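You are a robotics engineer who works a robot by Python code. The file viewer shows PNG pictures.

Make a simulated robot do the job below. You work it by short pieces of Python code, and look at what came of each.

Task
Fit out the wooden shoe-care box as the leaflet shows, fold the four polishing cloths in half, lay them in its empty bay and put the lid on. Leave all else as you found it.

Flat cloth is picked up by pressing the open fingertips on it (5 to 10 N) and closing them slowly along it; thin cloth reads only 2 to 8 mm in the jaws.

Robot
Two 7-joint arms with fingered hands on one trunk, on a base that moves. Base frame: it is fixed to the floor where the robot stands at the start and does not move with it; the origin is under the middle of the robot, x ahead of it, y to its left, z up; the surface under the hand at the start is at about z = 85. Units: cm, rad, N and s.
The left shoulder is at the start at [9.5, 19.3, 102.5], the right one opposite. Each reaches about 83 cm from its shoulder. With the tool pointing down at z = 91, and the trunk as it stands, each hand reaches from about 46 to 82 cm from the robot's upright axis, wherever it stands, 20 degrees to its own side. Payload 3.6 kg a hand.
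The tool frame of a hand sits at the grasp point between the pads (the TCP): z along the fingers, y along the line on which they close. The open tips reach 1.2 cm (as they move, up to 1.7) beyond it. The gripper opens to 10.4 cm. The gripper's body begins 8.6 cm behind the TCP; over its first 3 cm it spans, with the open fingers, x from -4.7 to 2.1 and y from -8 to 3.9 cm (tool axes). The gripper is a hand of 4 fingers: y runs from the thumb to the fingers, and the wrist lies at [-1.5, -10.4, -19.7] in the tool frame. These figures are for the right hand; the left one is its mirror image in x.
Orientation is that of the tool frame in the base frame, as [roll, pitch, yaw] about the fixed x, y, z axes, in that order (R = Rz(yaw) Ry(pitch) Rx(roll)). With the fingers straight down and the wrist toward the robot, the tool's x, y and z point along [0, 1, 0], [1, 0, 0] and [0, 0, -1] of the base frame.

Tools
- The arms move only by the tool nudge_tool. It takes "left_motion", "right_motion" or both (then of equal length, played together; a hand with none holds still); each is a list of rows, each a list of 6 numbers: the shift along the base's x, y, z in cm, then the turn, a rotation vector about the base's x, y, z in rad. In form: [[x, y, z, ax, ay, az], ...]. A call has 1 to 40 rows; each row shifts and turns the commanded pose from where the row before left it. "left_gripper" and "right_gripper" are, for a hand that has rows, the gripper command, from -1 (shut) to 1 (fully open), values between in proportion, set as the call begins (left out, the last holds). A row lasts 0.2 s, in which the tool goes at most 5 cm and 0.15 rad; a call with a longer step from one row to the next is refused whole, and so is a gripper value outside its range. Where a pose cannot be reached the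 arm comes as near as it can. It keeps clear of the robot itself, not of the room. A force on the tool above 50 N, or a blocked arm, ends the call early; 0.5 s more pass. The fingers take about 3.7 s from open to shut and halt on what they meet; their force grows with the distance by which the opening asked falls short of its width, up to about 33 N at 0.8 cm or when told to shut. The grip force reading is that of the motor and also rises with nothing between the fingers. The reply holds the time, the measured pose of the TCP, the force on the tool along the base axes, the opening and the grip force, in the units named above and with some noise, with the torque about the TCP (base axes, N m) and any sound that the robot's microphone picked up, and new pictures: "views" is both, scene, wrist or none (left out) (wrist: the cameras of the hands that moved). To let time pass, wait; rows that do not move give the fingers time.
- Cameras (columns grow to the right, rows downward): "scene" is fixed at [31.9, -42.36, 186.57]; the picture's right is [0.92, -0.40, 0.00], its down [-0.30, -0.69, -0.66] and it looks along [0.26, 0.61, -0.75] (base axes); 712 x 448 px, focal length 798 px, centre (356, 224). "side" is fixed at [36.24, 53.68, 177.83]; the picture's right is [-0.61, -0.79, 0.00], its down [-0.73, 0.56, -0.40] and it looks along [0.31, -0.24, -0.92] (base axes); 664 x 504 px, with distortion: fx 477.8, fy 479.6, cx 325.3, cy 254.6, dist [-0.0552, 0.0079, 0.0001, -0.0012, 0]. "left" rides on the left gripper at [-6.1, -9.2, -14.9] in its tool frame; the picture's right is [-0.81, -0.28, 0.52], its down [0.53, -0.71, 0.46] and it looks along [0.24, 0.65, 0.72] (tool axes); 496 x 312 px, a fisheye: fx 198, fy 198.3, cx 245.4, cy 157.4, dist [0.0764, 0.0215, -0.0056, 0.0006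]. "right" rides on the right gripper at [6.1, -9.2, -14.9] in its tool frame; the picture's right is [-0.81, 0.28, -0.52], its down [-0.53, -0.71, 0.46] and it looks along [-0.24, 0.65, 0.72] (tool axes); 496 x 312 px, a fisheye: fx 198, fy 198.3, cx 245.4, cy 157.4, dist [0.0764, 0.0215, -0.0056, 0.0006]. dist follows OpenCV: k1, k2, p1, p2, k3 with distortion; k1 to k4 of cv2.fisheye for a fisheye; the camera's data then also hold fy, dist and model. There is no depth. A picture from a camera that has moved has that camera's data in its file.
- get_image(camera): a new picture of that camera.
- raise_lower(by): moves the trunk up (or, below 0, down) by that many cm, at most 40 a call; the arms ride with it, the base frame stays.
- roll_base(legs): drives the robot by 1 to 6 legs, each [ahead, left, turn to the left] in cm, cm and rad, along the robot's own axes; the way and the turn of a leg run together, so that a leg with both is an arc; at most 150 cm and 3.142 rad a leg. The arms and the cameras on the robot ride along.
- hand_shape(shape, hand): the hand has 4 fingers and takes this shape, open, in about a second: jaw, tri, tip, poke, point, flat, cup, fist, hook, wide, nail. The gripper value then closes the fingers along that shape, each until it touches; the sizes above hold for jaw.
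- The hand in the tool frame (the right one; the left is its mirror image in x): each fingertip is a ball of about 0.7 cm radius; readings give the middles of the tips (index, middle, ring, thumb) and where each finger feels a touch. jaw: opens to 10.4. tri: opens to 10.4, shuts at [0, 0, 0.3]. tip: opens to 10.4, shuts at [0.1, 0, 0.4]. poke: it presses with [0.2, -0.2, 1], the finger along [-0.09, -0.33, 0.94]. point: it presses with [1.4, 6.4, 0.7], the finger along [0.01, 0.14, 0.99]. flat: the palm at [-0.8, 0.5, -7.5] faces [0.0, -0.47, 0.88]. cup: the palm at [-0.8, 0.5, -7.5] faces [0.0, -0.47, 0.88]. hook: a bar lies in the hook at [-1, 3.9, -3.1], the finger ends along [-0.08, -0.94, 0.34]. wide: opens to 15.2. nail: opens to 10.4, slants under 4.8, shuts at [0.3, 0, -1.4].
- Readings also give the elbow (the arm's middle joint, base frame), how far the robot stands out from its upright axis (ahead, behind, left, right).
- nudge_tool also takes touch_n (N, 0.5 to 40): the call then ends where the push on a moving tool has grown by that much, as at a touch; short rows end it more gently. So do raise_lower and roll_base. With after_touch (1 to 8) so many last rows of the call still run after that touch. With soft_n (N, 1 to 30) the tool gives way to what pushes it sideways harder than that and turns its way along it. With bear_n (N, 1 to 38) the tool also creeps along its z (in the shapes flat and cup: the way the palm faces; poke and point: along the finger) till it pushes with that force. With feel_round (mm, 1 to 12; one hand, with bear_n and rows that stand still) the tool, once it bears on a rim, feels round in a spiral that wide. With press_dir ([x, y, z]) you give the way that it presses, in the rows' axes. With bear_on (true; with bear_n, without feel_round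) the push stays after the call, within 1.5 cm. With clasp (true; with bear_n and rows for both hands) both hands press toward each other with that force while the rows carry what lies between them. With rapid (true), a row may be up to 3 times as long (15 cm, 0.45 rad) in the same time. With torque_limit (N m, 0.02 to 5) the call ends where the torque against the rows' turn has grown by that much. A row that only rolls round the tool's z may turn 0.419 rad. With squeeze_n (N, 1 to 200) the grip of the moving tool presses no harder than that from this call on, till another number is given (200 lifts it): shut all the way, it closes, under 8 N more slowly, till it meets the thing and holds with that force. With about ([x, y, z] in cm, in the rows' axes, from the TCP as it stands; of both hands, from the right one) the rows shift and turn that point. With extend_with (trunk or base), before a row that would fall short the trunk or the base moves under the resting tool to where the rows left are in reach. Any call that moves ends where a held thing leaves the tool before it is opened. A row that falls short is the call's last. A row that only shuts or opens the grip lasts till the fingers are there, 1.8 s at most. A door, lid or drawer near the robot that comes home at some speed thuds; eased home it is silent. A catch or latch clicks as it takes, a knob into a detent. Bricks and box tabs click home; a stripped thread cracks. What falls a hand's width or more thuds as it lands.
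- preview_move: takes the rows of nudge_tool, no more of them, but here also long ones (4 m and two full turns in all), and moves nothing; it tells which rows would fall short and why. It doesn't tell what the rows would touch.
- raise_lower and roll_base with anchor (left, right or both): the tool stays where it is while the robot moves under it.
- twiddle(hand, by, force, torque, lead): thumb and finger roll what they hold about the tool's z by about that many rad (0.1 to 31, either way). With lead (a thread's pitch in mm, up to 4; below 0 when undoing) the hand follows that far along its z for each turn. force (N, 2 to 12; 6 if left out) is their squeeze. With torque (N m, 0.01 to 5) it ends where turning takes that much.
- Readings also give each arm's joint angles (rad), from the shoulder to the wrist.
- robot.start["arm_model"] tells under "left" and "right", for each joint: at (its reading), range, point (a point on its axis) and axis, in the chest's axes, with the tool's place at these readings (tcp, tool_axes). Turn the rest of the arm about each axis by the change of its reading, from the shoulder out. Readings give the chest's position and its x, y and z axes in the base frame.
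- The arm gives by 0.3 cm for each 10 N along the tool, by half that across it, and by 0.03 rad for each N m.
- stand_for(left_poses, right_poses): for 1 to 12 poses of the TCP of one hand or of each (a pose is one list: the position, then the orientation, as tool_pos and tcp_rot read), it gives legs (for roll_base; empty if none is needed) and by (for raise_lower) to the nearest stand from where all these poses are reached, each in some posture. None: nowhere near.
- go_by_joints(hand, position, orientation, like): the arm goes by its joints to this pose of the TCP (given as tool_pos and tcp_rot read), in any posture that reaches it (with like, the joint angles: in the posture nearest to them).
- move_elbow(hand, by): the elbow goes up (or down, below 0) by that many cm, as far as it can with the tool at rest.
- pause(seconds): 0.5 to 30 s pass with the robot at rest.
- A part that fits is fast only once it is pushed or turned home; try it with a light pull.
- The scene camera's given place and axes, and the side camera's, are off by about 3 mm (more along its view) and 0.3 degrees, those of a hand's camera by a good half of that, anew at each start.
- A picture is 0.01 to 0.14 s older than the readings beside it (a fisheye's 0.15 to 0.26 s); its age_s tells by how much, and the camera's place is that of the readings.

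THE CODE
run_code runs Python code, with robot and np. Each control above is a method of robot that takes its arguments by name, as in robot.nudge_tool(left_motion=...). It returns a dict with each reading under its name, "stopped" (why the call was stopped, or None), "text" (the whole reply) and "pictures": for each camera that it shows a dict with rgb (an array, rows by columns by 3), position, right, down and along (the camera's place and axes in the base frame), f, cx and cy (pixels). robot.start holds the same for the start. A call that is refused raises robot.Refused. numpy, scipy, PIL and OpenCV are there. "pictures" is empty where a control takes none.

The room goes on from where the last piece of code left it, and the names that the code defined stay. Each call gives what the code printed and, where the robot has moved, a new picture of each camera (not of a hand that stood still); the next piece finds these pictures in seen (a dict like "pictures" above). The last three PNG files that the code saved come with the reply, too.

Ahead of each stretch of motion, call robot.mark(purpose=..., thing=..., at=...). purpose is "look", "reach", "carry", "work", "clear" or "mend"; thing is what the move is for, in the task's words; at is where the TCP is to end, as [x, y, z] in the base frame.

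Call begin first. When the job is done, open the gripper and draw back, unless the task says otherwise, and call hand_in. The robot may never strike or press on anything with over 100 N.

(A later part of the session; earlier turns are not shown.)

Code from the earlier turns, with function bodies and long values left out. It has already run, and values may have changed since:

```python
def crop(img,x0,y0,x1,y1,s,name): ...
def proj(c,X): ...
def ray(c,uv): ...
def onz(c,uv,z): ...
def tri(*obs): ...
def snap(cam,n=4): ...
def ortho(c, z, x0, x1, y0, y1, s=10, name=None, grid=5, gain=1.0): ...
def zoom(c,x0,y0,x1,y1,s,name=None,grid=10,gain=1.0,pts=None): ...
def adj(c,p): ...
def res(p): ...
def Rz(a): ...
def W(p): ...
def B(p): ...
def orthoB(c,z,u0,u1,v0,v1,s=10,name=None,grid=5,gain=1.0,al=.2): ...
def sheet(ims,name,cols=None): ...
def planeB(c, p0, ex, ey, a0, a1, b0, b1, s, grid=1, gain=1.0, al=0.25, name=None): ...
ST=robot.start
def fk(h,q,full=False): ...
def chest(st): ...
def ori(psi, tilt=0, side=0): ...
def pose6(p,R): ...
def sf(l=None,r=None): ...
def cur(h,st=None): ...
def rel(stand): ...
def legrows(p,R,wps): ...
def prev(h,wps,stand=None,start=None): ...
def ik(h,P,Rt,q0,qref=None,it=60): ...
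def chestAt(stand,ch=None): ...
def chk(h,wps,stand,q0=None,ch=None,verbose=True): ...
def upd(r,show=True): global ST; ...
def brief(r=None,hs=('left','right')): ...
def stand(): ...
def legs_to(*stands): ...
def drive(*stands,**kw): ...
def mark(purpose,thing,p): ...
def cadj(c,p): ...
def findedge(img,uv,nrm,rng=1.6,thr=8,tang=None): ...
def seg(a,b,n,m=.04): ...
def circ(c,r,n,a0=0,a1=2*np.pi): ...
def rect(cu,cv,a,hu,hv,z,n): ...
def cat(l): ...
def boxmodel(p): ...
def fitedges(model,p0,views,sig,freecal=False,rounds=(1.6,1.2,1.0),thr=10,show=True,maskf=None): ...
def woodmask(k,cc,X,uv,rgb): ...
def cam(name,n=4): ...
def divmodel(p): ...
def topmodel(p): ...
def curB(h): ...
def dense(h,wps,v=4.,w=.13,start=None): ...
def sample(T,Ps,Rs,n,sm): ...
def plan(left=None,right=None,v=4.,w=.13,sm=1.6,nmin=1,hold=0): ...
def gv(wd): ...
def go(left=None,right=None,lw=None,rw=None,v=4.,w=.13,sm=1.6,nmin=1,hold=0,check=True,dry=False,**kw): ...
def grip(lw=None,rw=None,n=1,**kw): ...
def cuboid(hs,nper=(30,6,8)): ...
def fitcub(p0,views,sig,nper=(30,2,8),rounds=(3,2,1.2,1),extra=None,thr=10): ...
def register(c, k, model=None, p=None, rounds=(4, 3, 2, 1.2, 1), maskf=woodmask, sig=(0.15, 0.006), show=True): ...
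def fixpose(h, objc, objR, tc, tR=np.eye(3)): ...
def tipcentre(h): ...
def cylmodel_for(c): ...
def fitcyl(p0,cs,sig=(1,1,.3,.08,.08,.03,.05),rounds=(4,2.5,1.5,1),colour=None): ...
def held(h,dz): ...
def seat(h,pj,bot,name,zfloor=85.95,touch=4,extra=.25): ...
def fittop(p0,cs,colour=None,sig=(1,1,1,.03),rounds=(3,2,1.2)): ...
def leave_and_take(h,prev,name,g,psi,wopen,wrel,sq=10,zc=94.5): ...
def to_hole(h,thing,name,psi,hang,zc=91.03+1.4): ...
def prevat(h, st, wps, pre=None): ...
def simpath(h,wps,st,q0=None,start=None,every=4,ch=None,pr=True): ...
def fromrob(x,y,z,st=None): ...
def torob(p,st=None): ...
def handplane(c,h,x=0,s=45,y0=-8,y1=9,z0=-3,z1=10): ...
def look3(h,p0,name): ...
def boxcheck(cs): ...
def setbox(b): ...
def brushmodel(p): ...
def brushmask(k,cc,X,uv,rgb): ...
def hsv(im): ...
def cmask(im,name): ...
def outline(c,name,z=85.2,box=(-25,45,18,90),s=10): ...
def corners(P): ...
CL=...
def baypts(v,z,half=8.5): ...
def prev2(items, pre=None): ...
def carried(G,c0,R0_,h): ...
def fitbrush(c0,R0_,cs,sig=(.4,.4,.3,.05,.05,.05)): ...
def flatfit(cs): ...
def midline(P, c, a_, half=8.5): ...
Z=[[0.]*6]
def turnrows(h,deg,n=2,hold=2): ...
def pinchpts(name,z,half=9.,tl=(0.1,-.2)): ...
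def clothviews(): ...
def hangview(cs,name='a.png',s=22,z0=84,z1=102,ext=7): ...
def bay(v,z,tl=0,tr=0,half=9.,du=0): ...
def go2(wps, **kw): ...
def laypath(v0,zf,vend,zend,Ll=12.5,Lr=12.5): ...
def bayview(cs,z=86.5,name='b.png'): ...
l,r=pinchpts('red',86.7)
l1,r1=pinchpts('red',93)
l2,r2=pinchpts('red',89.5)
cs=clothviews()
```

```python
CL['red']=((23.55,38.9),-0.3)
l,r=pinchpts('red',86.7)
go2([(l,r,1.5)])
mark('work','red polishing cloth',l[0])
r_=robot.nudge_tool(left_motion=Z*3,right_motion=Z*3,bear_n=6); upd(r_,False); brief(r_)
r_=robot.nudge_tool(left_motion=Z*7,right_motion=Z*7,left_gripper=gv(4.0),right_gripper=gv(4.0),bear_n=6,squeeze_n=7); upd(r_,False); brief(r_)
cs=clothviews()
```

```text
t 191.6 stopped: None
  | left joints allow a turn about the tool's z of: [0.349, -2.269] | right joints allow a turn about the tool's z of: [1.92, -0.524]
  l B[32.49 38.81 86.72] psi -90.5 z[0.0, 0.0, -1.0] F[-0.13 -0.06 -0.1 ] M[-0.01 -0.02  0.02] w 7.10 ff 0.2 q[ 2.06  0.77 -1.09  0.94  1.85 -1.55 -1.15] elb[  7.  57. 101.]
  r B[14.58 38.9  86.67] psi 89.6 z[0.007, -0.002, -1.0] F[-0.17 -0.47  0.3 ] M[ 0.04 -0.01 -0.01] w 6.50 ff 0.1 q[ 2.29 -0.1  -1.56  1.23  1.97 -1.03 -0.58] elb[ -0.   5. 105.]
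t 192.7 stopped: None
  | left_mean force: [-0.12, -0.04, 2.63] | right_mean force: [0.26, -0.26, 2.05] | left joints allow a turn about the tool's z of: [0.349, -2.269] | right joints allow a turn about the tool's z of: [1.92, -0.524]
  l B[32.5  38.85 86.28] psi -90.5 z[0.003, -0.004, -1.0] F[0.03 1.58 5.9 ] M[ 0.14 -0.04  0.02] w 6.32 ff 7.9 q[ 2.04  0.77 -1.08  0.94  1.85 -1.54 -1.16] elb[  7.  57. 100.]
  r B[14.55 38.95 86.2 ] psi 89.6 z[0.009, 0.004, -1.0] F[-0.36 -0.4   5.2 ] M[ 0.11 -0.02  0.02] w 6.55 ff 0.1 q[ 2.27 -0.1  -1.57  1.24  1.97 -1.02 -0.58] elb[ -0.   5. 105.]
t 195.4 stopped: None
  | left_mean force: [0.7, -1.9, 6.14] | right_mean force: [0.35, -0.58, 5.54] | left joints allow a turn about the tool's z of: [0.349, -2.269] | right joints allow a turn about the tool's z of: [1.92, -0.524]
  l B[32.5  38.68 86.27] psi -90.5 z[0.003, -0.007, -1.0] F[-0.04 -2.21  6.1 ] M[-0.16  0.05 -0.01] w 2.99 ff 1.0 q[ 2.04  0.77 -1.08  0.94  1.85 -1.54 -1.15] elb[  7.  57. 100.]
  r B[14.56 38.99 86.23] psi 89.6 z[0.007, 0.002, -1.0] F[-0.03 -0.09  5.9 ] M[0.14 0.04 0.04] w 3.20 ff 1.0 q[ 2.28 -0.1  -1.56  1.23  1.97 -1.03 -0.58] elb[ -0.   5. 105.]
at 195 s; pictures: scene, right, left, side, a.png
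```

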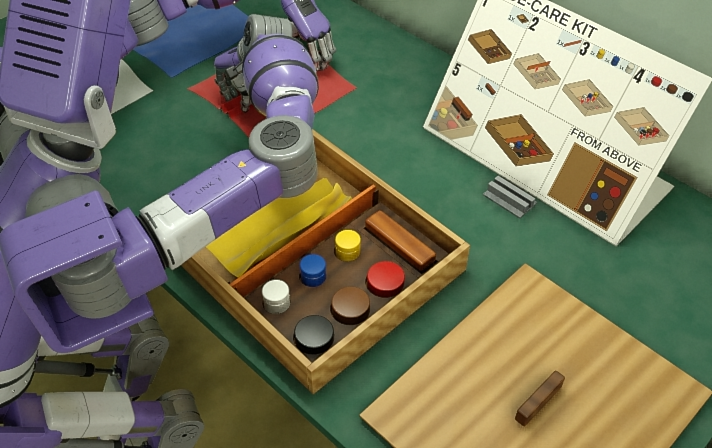

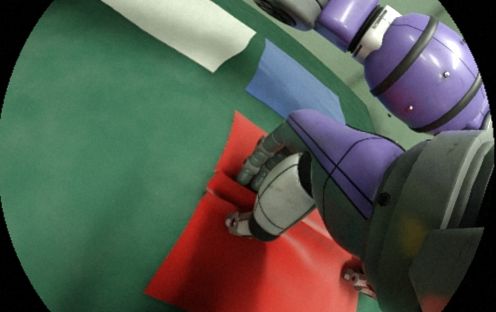

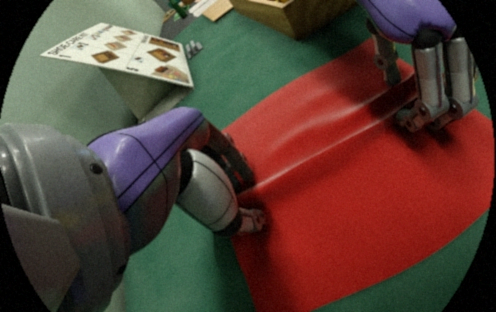

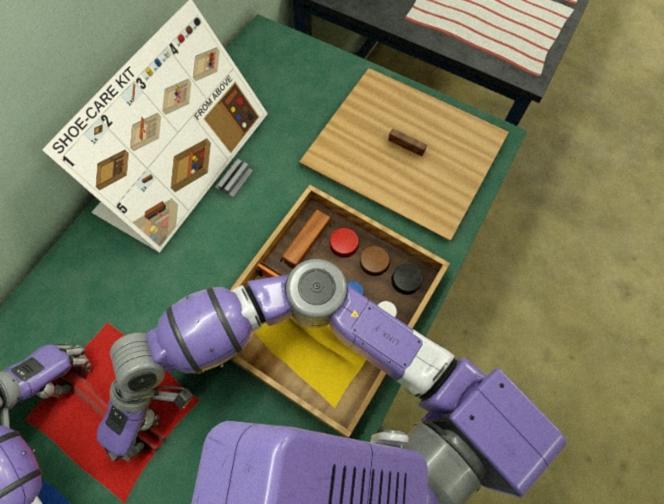

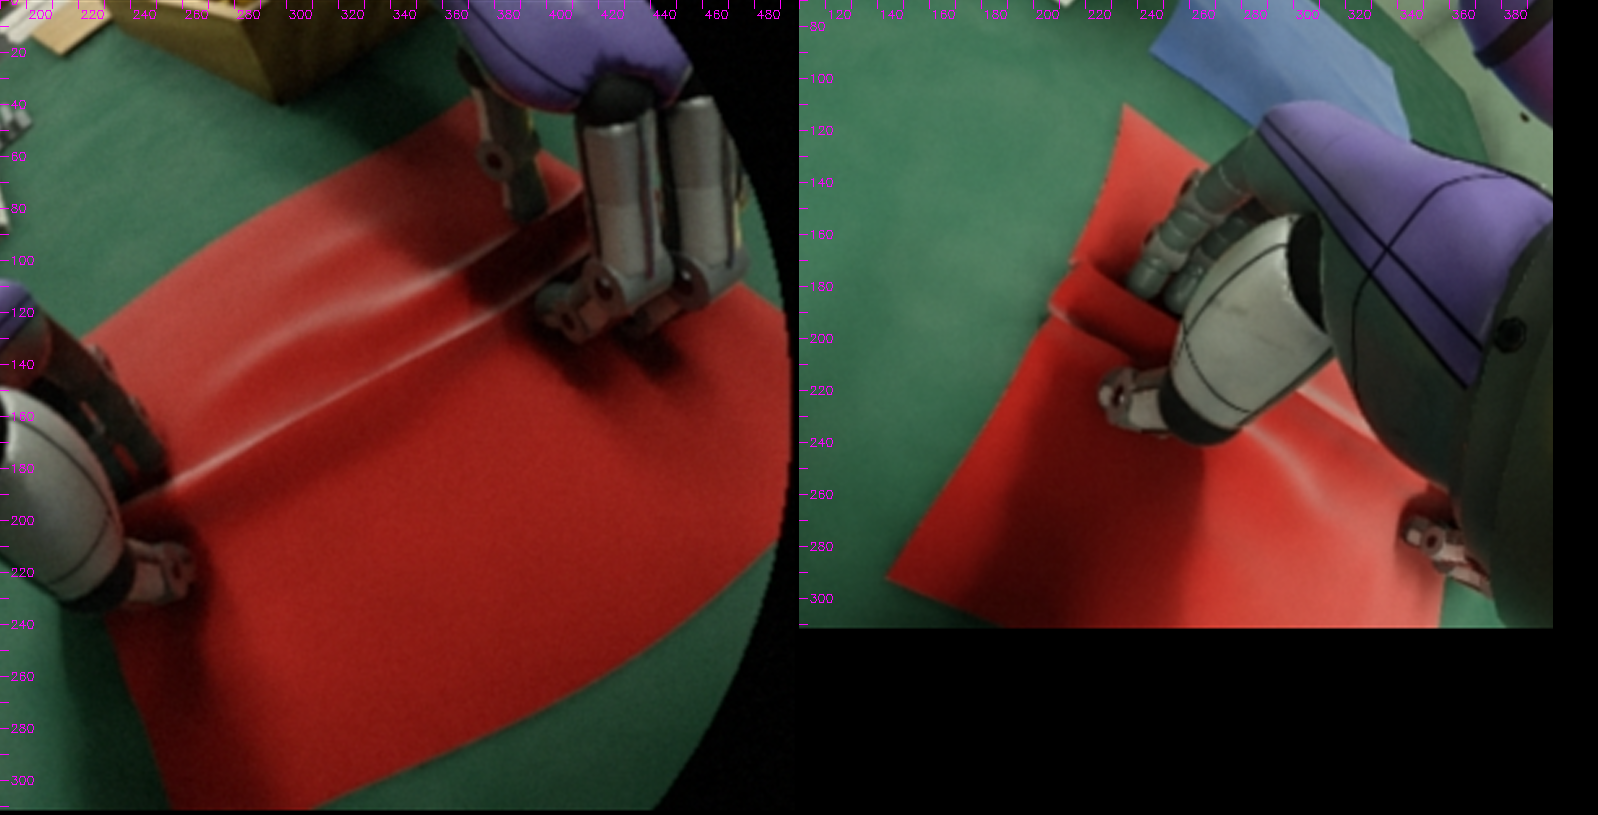

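```python
cs=[cam('left',8),cam('right',8),cam('scene',8),cam('side',8)]
sheet([orthoB(c,z,8,40,24,54,22,grid=2,al=.12,gain=1.5) for c,z in ((cs[0],86.5),(cs[3],86.0))],'b.png',2)
sheet([zoom(cs[1],180,140,280,250,7,gain=1.5),zoom(cs[3],20,330,200,504,4.4,gain=1.5)],'c.png',2)
```

```text
at 195 s; pictures: b.png, c.png
```

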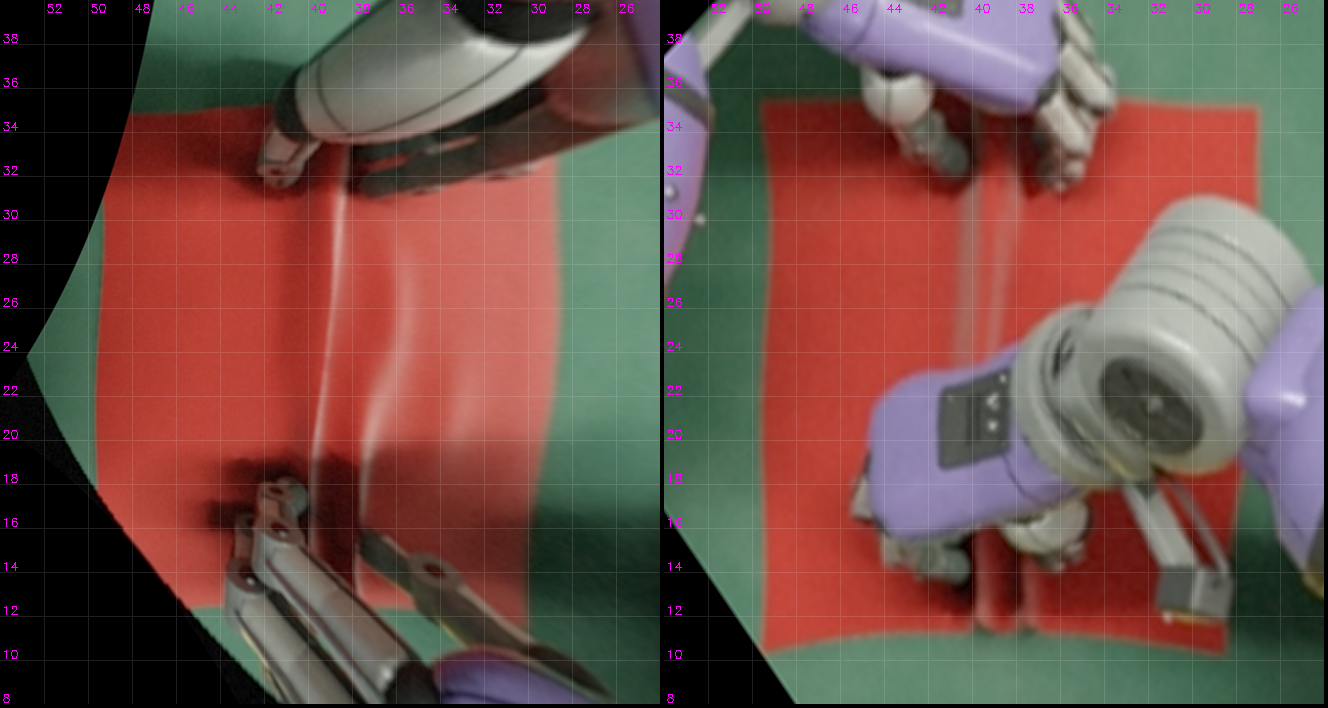

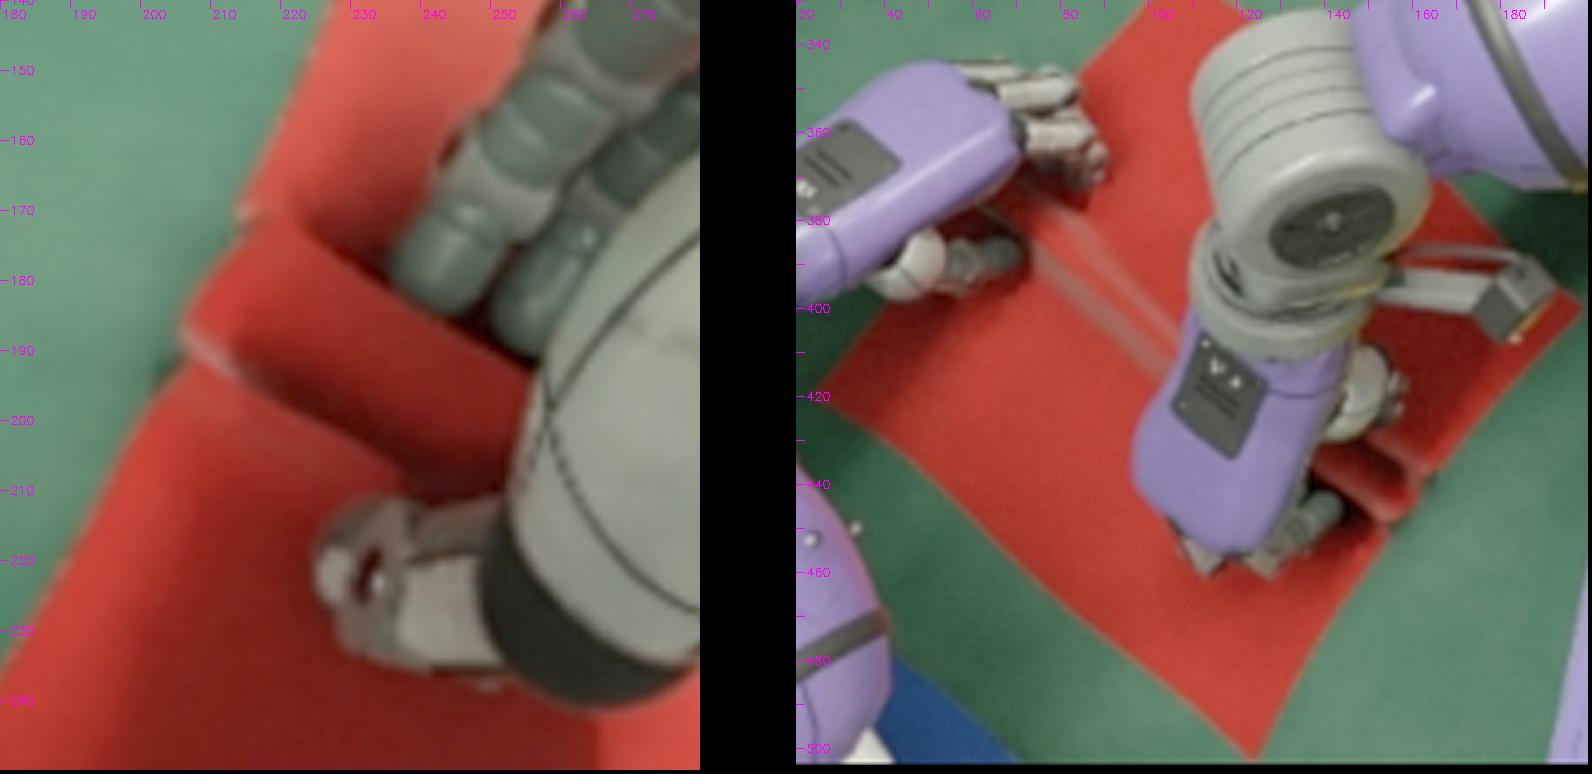

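```python
r_=robot.nudge_tool(left_motion=Z*8,right_motion=Z*8,left_gripper=-1,right_gripper=-1,bear_n=6,squeeze_n=7); upd(r_,False); brief(r_)
cs=clothviews()
sheet([zoom(cs[1],180,140,280,250,7,gain=1.5),zoom(cs[3],20,330,200,504,4.4,gain=1.5)],'c.png',2)
```

```text
t 197.5 stopped: None
  | left_mean force: [1.24, -3.82, 6.02] | right_mean force: [0.49, 0.52, 5.5] | left joints allow a turn about the tool's z of: [0.349, -2.269] | right joints allow a turn about the tool's z of: [1.92, -0.524]
  l B[32.47 38.58 86.25] psi -90.6 z[0.002, -0.009, -1.0] F[-1.43 -3.74  6.3 ] M[-0.18  0.04  0.04] w 1.07 ff 7.4 q[ 2.04  0.77 -1.08  0.94  1.86 -1.54 -1.15] elb[  7.  57. 100.]
  r B[14.51 39.04 86.16] psi 89.7 z[0.01, 0.004, -1.0] F[0.98 3.05 5.1 ] M[ 0.06 -0.05  0.03] w 1.48 ff 6.8 q[ 2.27 -0.1  -1.56  1.24  1.96 -1.02 -0.58] elb[ -0.   5. 105.]
at 198 s; pictures: scene, right, left, side, a.png, c.png
```

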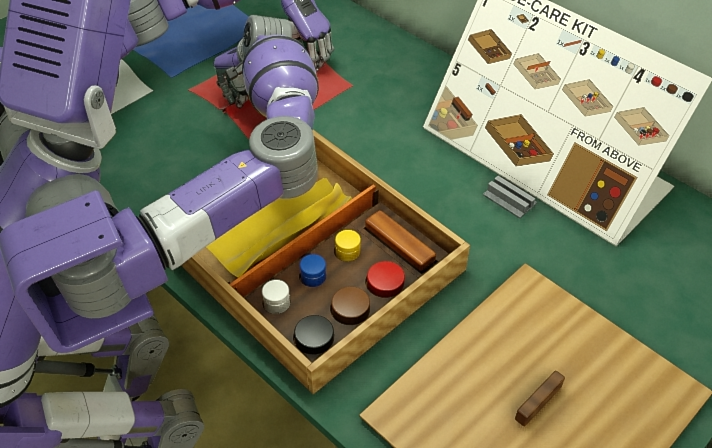

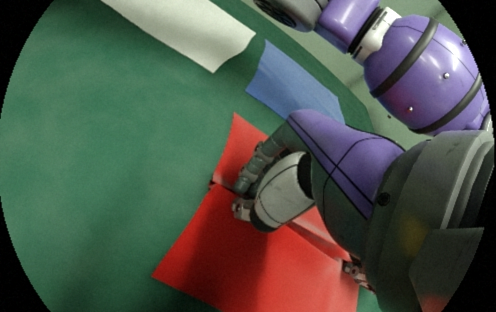

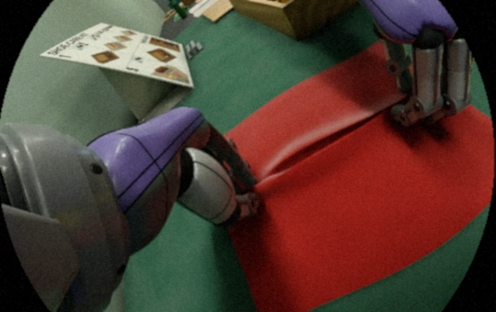

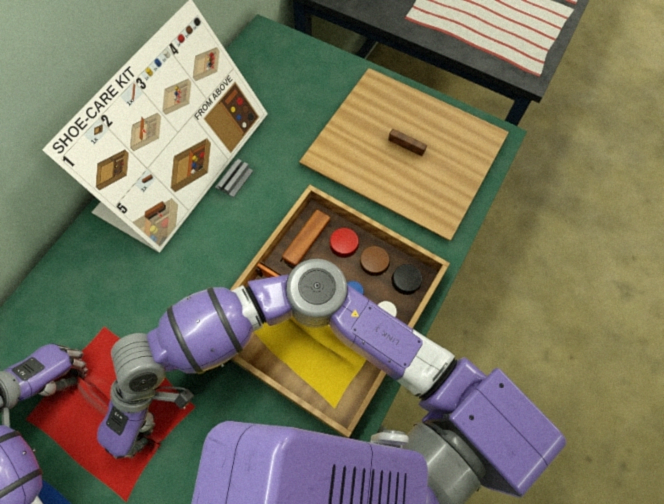

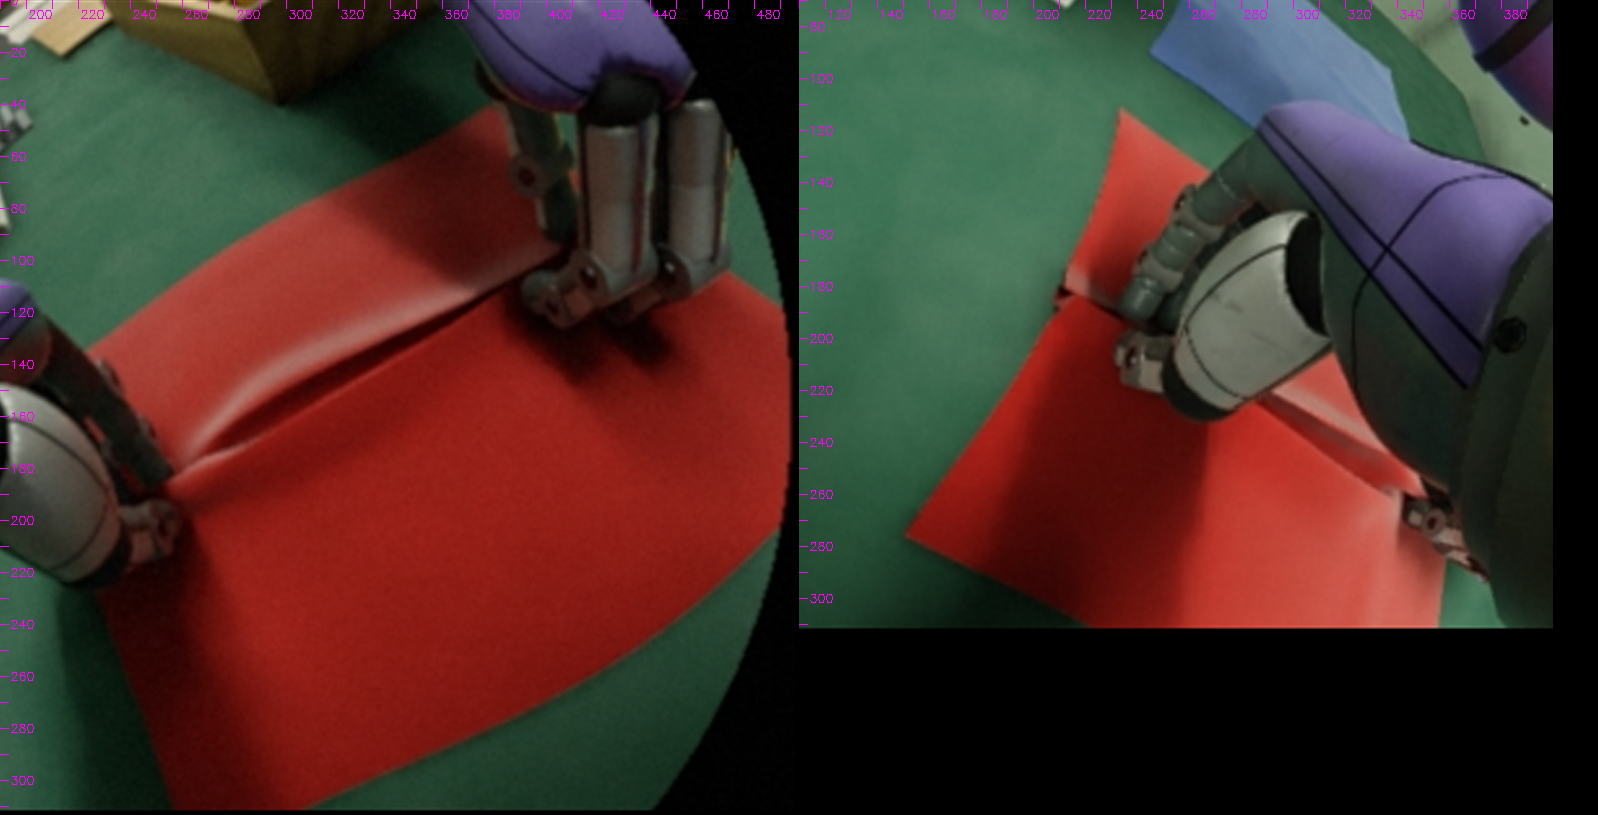

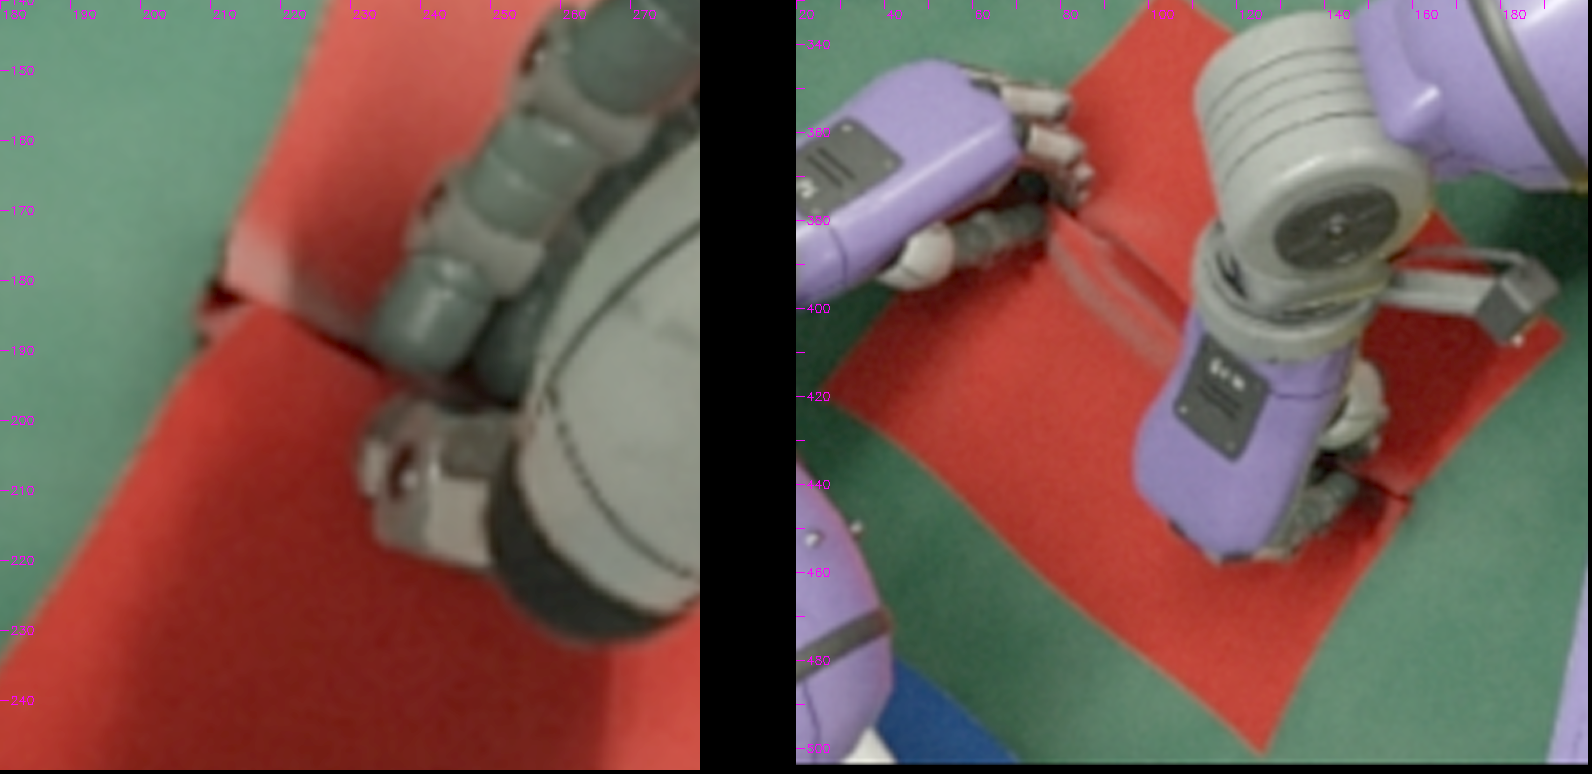

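```python
l1,r1=pinchpts('red',88.2,half=8.95); l2,r2=pinchpts('red',99.5,half=8.95)
mark('work','red polishing cloth',l2[0])
go2([(l1,r1,.5),(l2,r2,2.0)],lw=0,rw=0,squeeze_n=12)
cs=clothviews(); hangview(cs,'b.png')
```

```text
t 200.4 stopped: None
  | left joints allow a turn about the tool's z of: [0.175, -2.094] | right joints allow a turn about the tool's z of: [1.92, -0.349]
  l B[32.56 39.06 99.12] psi -90.1 z[0.002, 0.009, -1.0] F[-0.64 -0.3  -0.1 ] M[ 0.04 -0.    0.  ] w 0.42 ff 12.4 q[ 2.33  0.65 -1.06  0.72  1.8  -1.78 -1.1 ] elb[  8.  54. 107.]
  r B[14.71 38.81 99.16] psi 89.6 z[-0.0, -0.009, -1.0] F[ 0.79 -0.17 -0.1 ] M[0.04 0.04 0.04] w 0.31 ff 11.9 q[ 2.52 -0.15 -1.47  1.05  2.17 -1.24 -0.6 ] elb[ -2.   7. 113.]
at 202 s; pictures: scene, right, left, side, a.png, b.png
```

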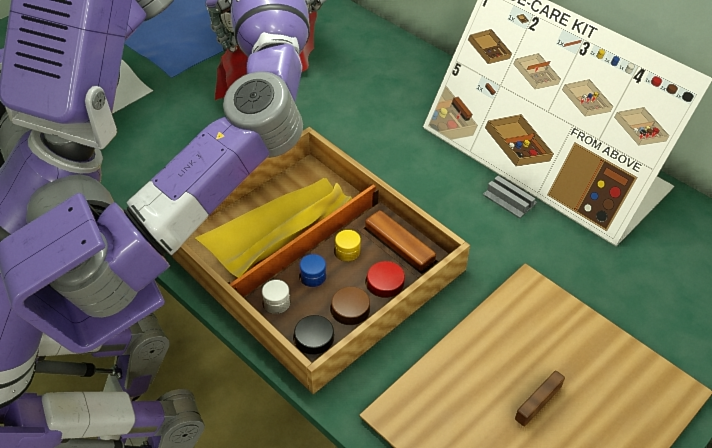

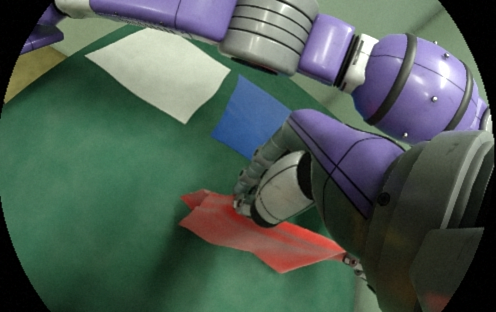

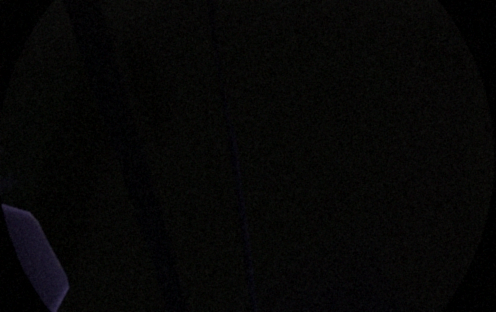

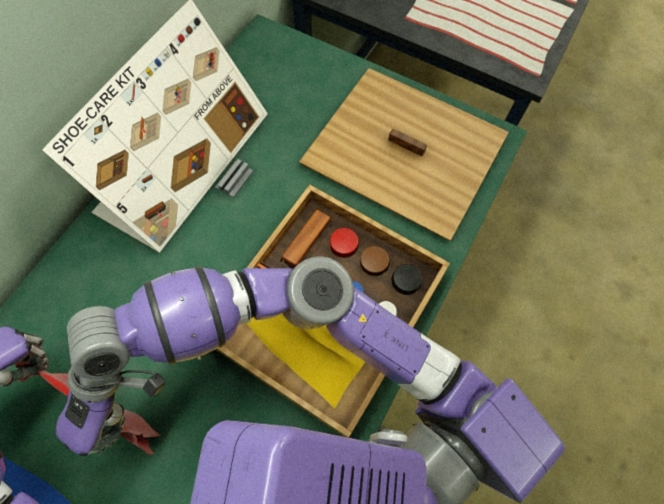

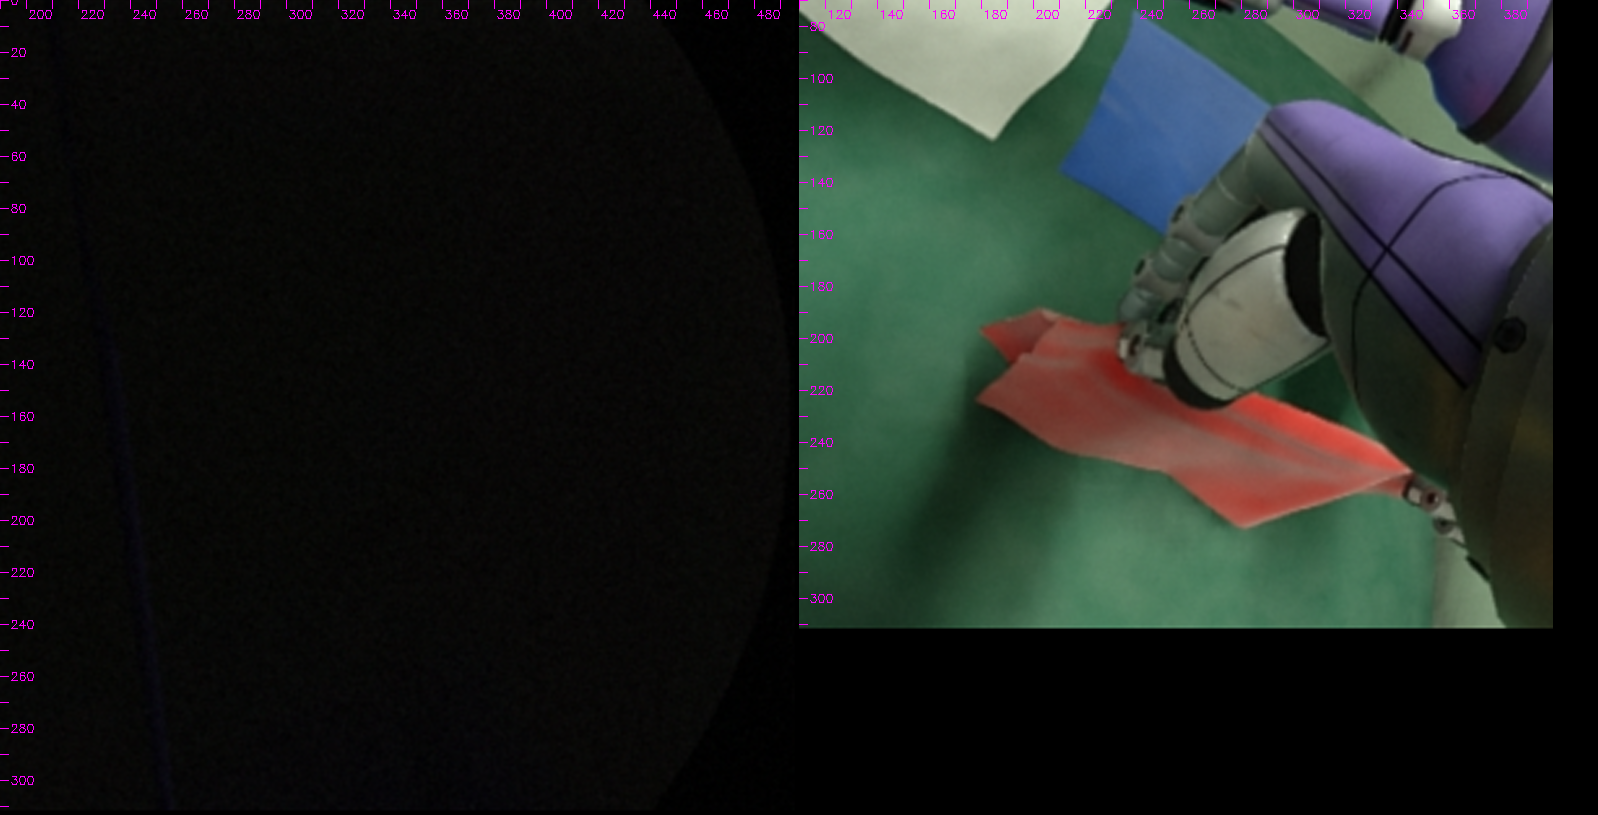

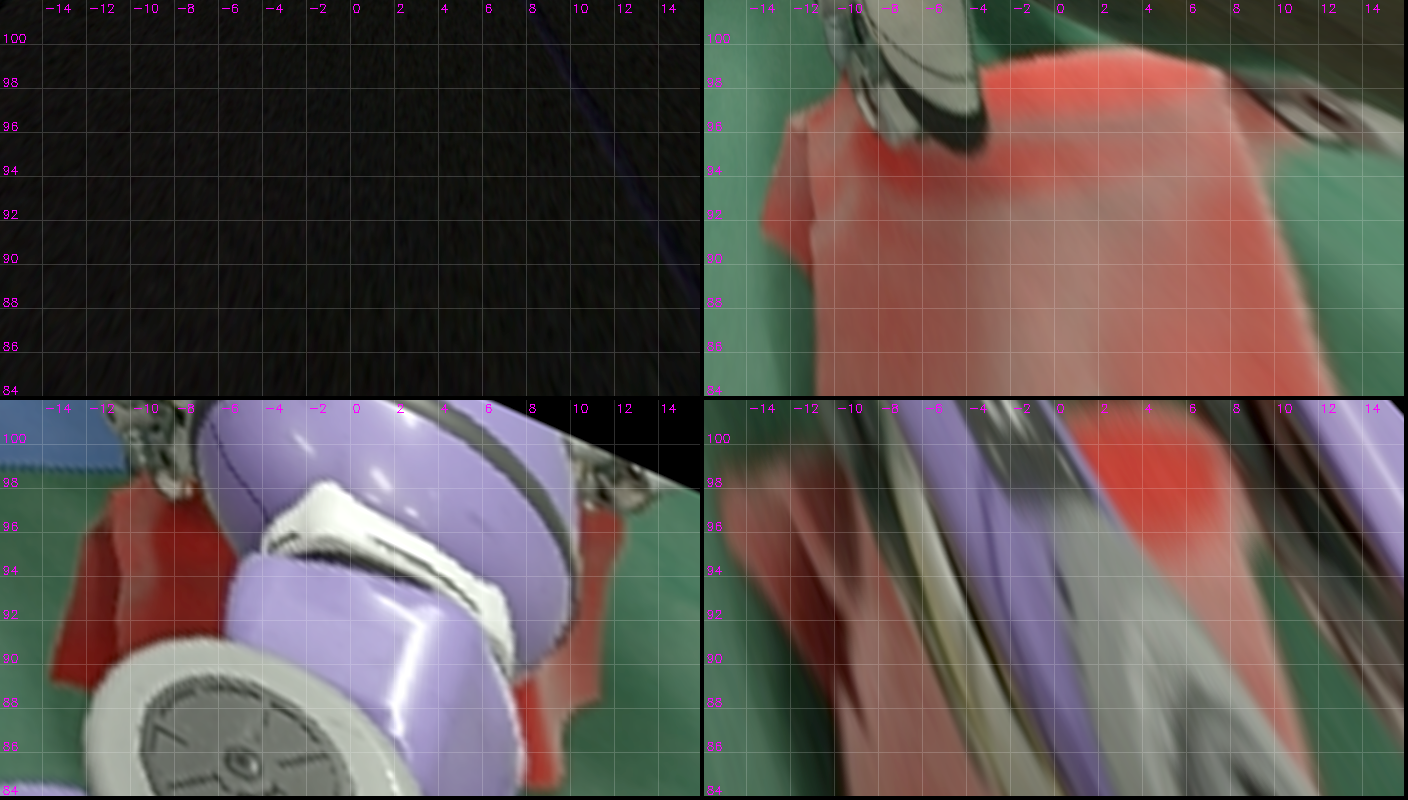

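```python
sheet([zoom(cs[1],170,170,360,290,4,gain=1.3),zoom(cs[3],20,350,180,470,4,gain=1.4),zoom(cs[2],200,10,330,120,4.4,gain=1.4)],'c.png',3)
```

```text
at 202 s; pictures: none, as the robot has not moved
```

```python
sheet([zoom(cs[1],170,170,360,290,4,gain=1.3),zoom(cs[3],20,350,180,470,4,gain=1.4),zoom(cs[2],200,10,330,120,4.4,gain=1.4)],'c.png',2)
```

```text
at 202 s; pictures: c.png
```

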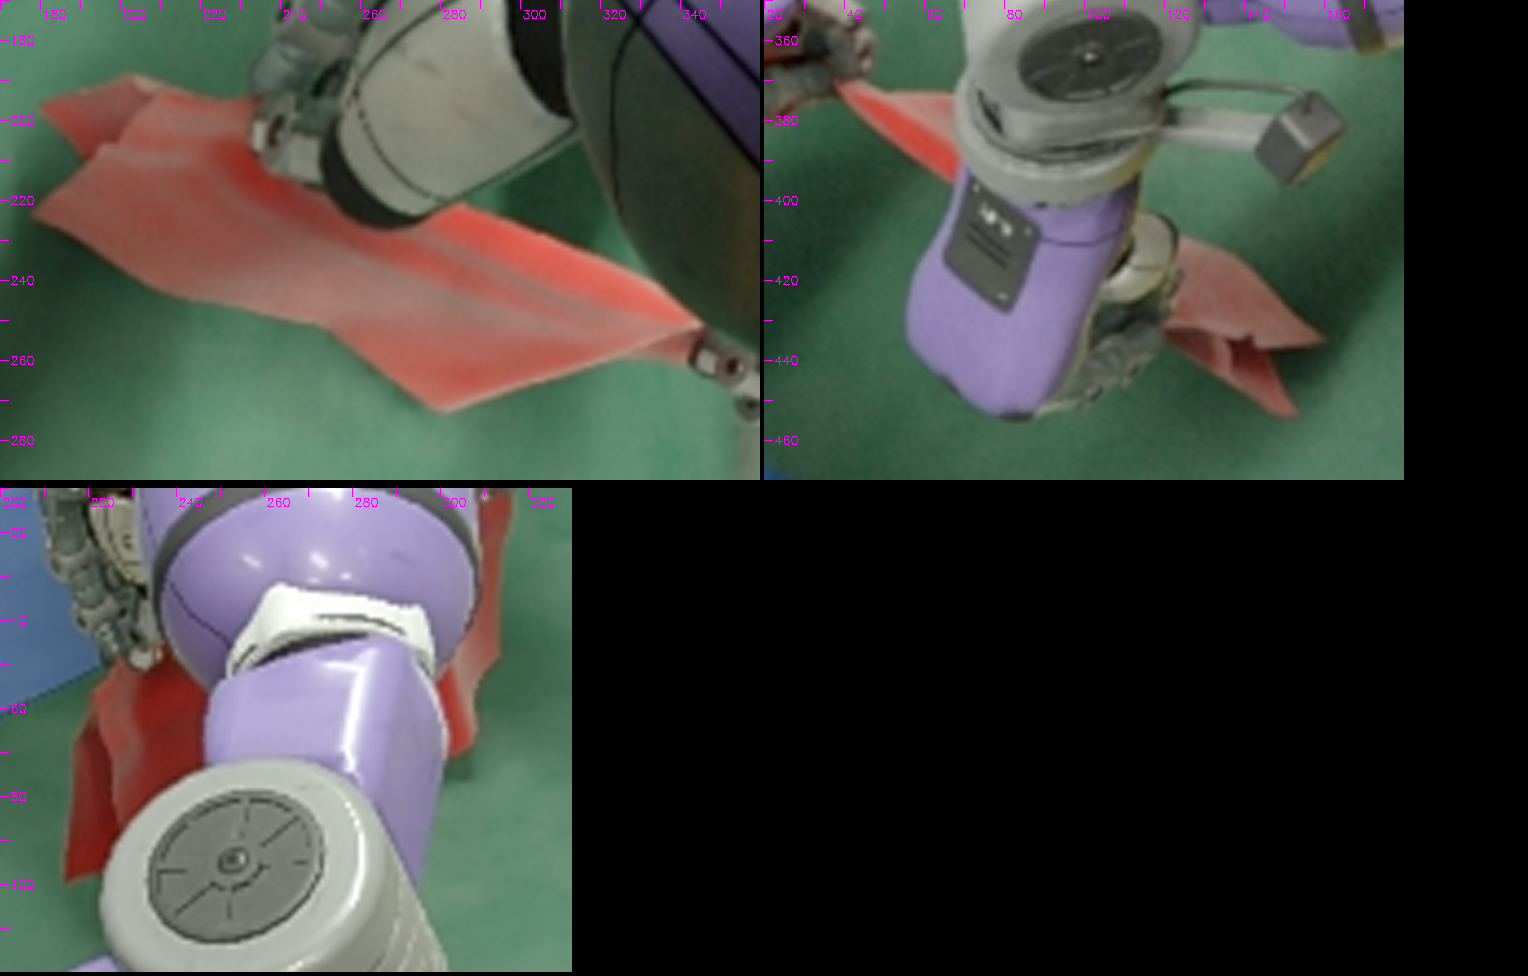

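```python
for nm,obs in [('near left',[(cs[1],(179.5,196)),(cs[3],(153.5,454)),(cs[2],(214.3,99.5))]),('near right',[(cs[1],(178,223.5)),(cs[3],(160.5,435.5))]),('far right',[(cs[1],(281,273.5)),(cs[2],(307.5,69))]),('near top',[(cs[1],(203,188)),(cs[3],(136,435)),(cs[2],(217,66))])]:
    X,e=tri(*obs); print(nm,B(X).round(2),e)
print(ST['left_fingertips'],ST['right_fingertips'])
```

```text
near left [10.59 40.11 88.16] [array([0.5, 0.8]), array([0.3, 0.3]), array([-0.4, -0.2])]
near right [12.3  37.36 85.77] [array([ 0.3, -0.2]), array([ 0.3, -0.1])]
far right [30.97 36.51 86.69] [array([0., 0.]), array([-0. ,  0.1])]
near top [11.67 38.23 96.99] [array([0.4, 4.6]), array([2.1, 4.2]), array([ 1.5, -2.2])]
[[-0.67, 0.81, 0.38], [1.09, 0.59, 0.34], [2.69, 0.29, 0.04], [-0.13, -0.62, 0.09]] [[0.48, 0.6, 0.37], [-0.97, 0.49, 0.28], [-2.7, 0.1, 0.11], [-0.05, -0.63, 0.11]]
at 202 s; pictures: none, as the robot has not moved
```

```python
st=(-53,18.5,-8.4); f=rel(st)
def atst(st,pr):
    p,R=rel(st)(W(pr[0]),pr[1]); return (B(p),R)
l,r=bay(16.5,105.2,6,0,half=8.95)
lt,rt=atst(st,l),atst(st,r); print(lt[0],rt[0])
pl,Rl=curB('left'); pr,Rr=curB('right')
lm=(pl+(lt[0]-pl)*[.35,.35,.9],Rl); rm=(pr+(rt[0]-pr)*[.35,.35,.9],Rr)
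wp=[(lm,rm,2.5),(lt,rt,3.0)]
go2(wp,dry=True)
mark('carry','red polishing cloth',l[0])
go2(wp,sm=2.5)
drive(st)
cs=clothviews(); hangview(cs,'b.png',z0=89,z1=108)
```

```text
[ 25.51  19.1  105.2 ] [  7.71  20.94 105.2 ]
PREVIEW 10 rows: every row is in reach
t 204.4 stopped: None
  | left joints allow a turn about the tool's z of: [0.349, -2.967] | right joints allow a turn about the tool's z of: [2.618, -1.222]
  l B[ 25.5   19.11 105.19] psi -96.0 z[-0.016, -0.107, -0.994] F[-0.35 -0.09 -0.3 ] M[ 0.01  0.04 -0.02] w 0.42 ff 12.0 q[ 2.35  0.43 -1.03  0.99  1.9  -1.61 -0.71] elb[  9.  47. 109.]
  r B[  7.68  20.97 105.15] psi 84.5 z[-0.008, -0.005, -1.0] F[ 0.63 -0.33  0.2 ] M[0.02 0.   0.02] w 0.31 ff 12.2 q[ 2.6   0.45 -1.38  1.61  2.24 -1.32 -0.45] elb[ -8. -11. 114.]
t 206.7 stopped: None
  l B[  9.33  16.18 105.25] psi -90.0 z[-0.005, -0.109, -0.994] F[-0.89 -0.11 -0.6 ] M[-0.03 -0.02  0.02] w 0.42 ff 11.9 q[ 2.35  0.43 -1.03  0.99  1.9  -1.61 -0.71] elb[-10.  42. 109.]
  r B[ -8.57  16.12 105.18] psi 90.1 z[-0.002, 0.002, -1.0] F[0.67 0.08 0.  ] M[-0.02 -0.    0.03] w 0.31 ff 11.4 q[ 2.6   0.45 -1.38  1.62  2.24 -1.31 -0.44] elb[-21. -17. 114.]
  stand [-52.45  18.24  -8.93] chest [10.4, 36.99, 103.99] [67.0, 29.0, 38.0, 37.0]
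at 208 s; pictures: scene, right, left, side, a.png, b.png
```

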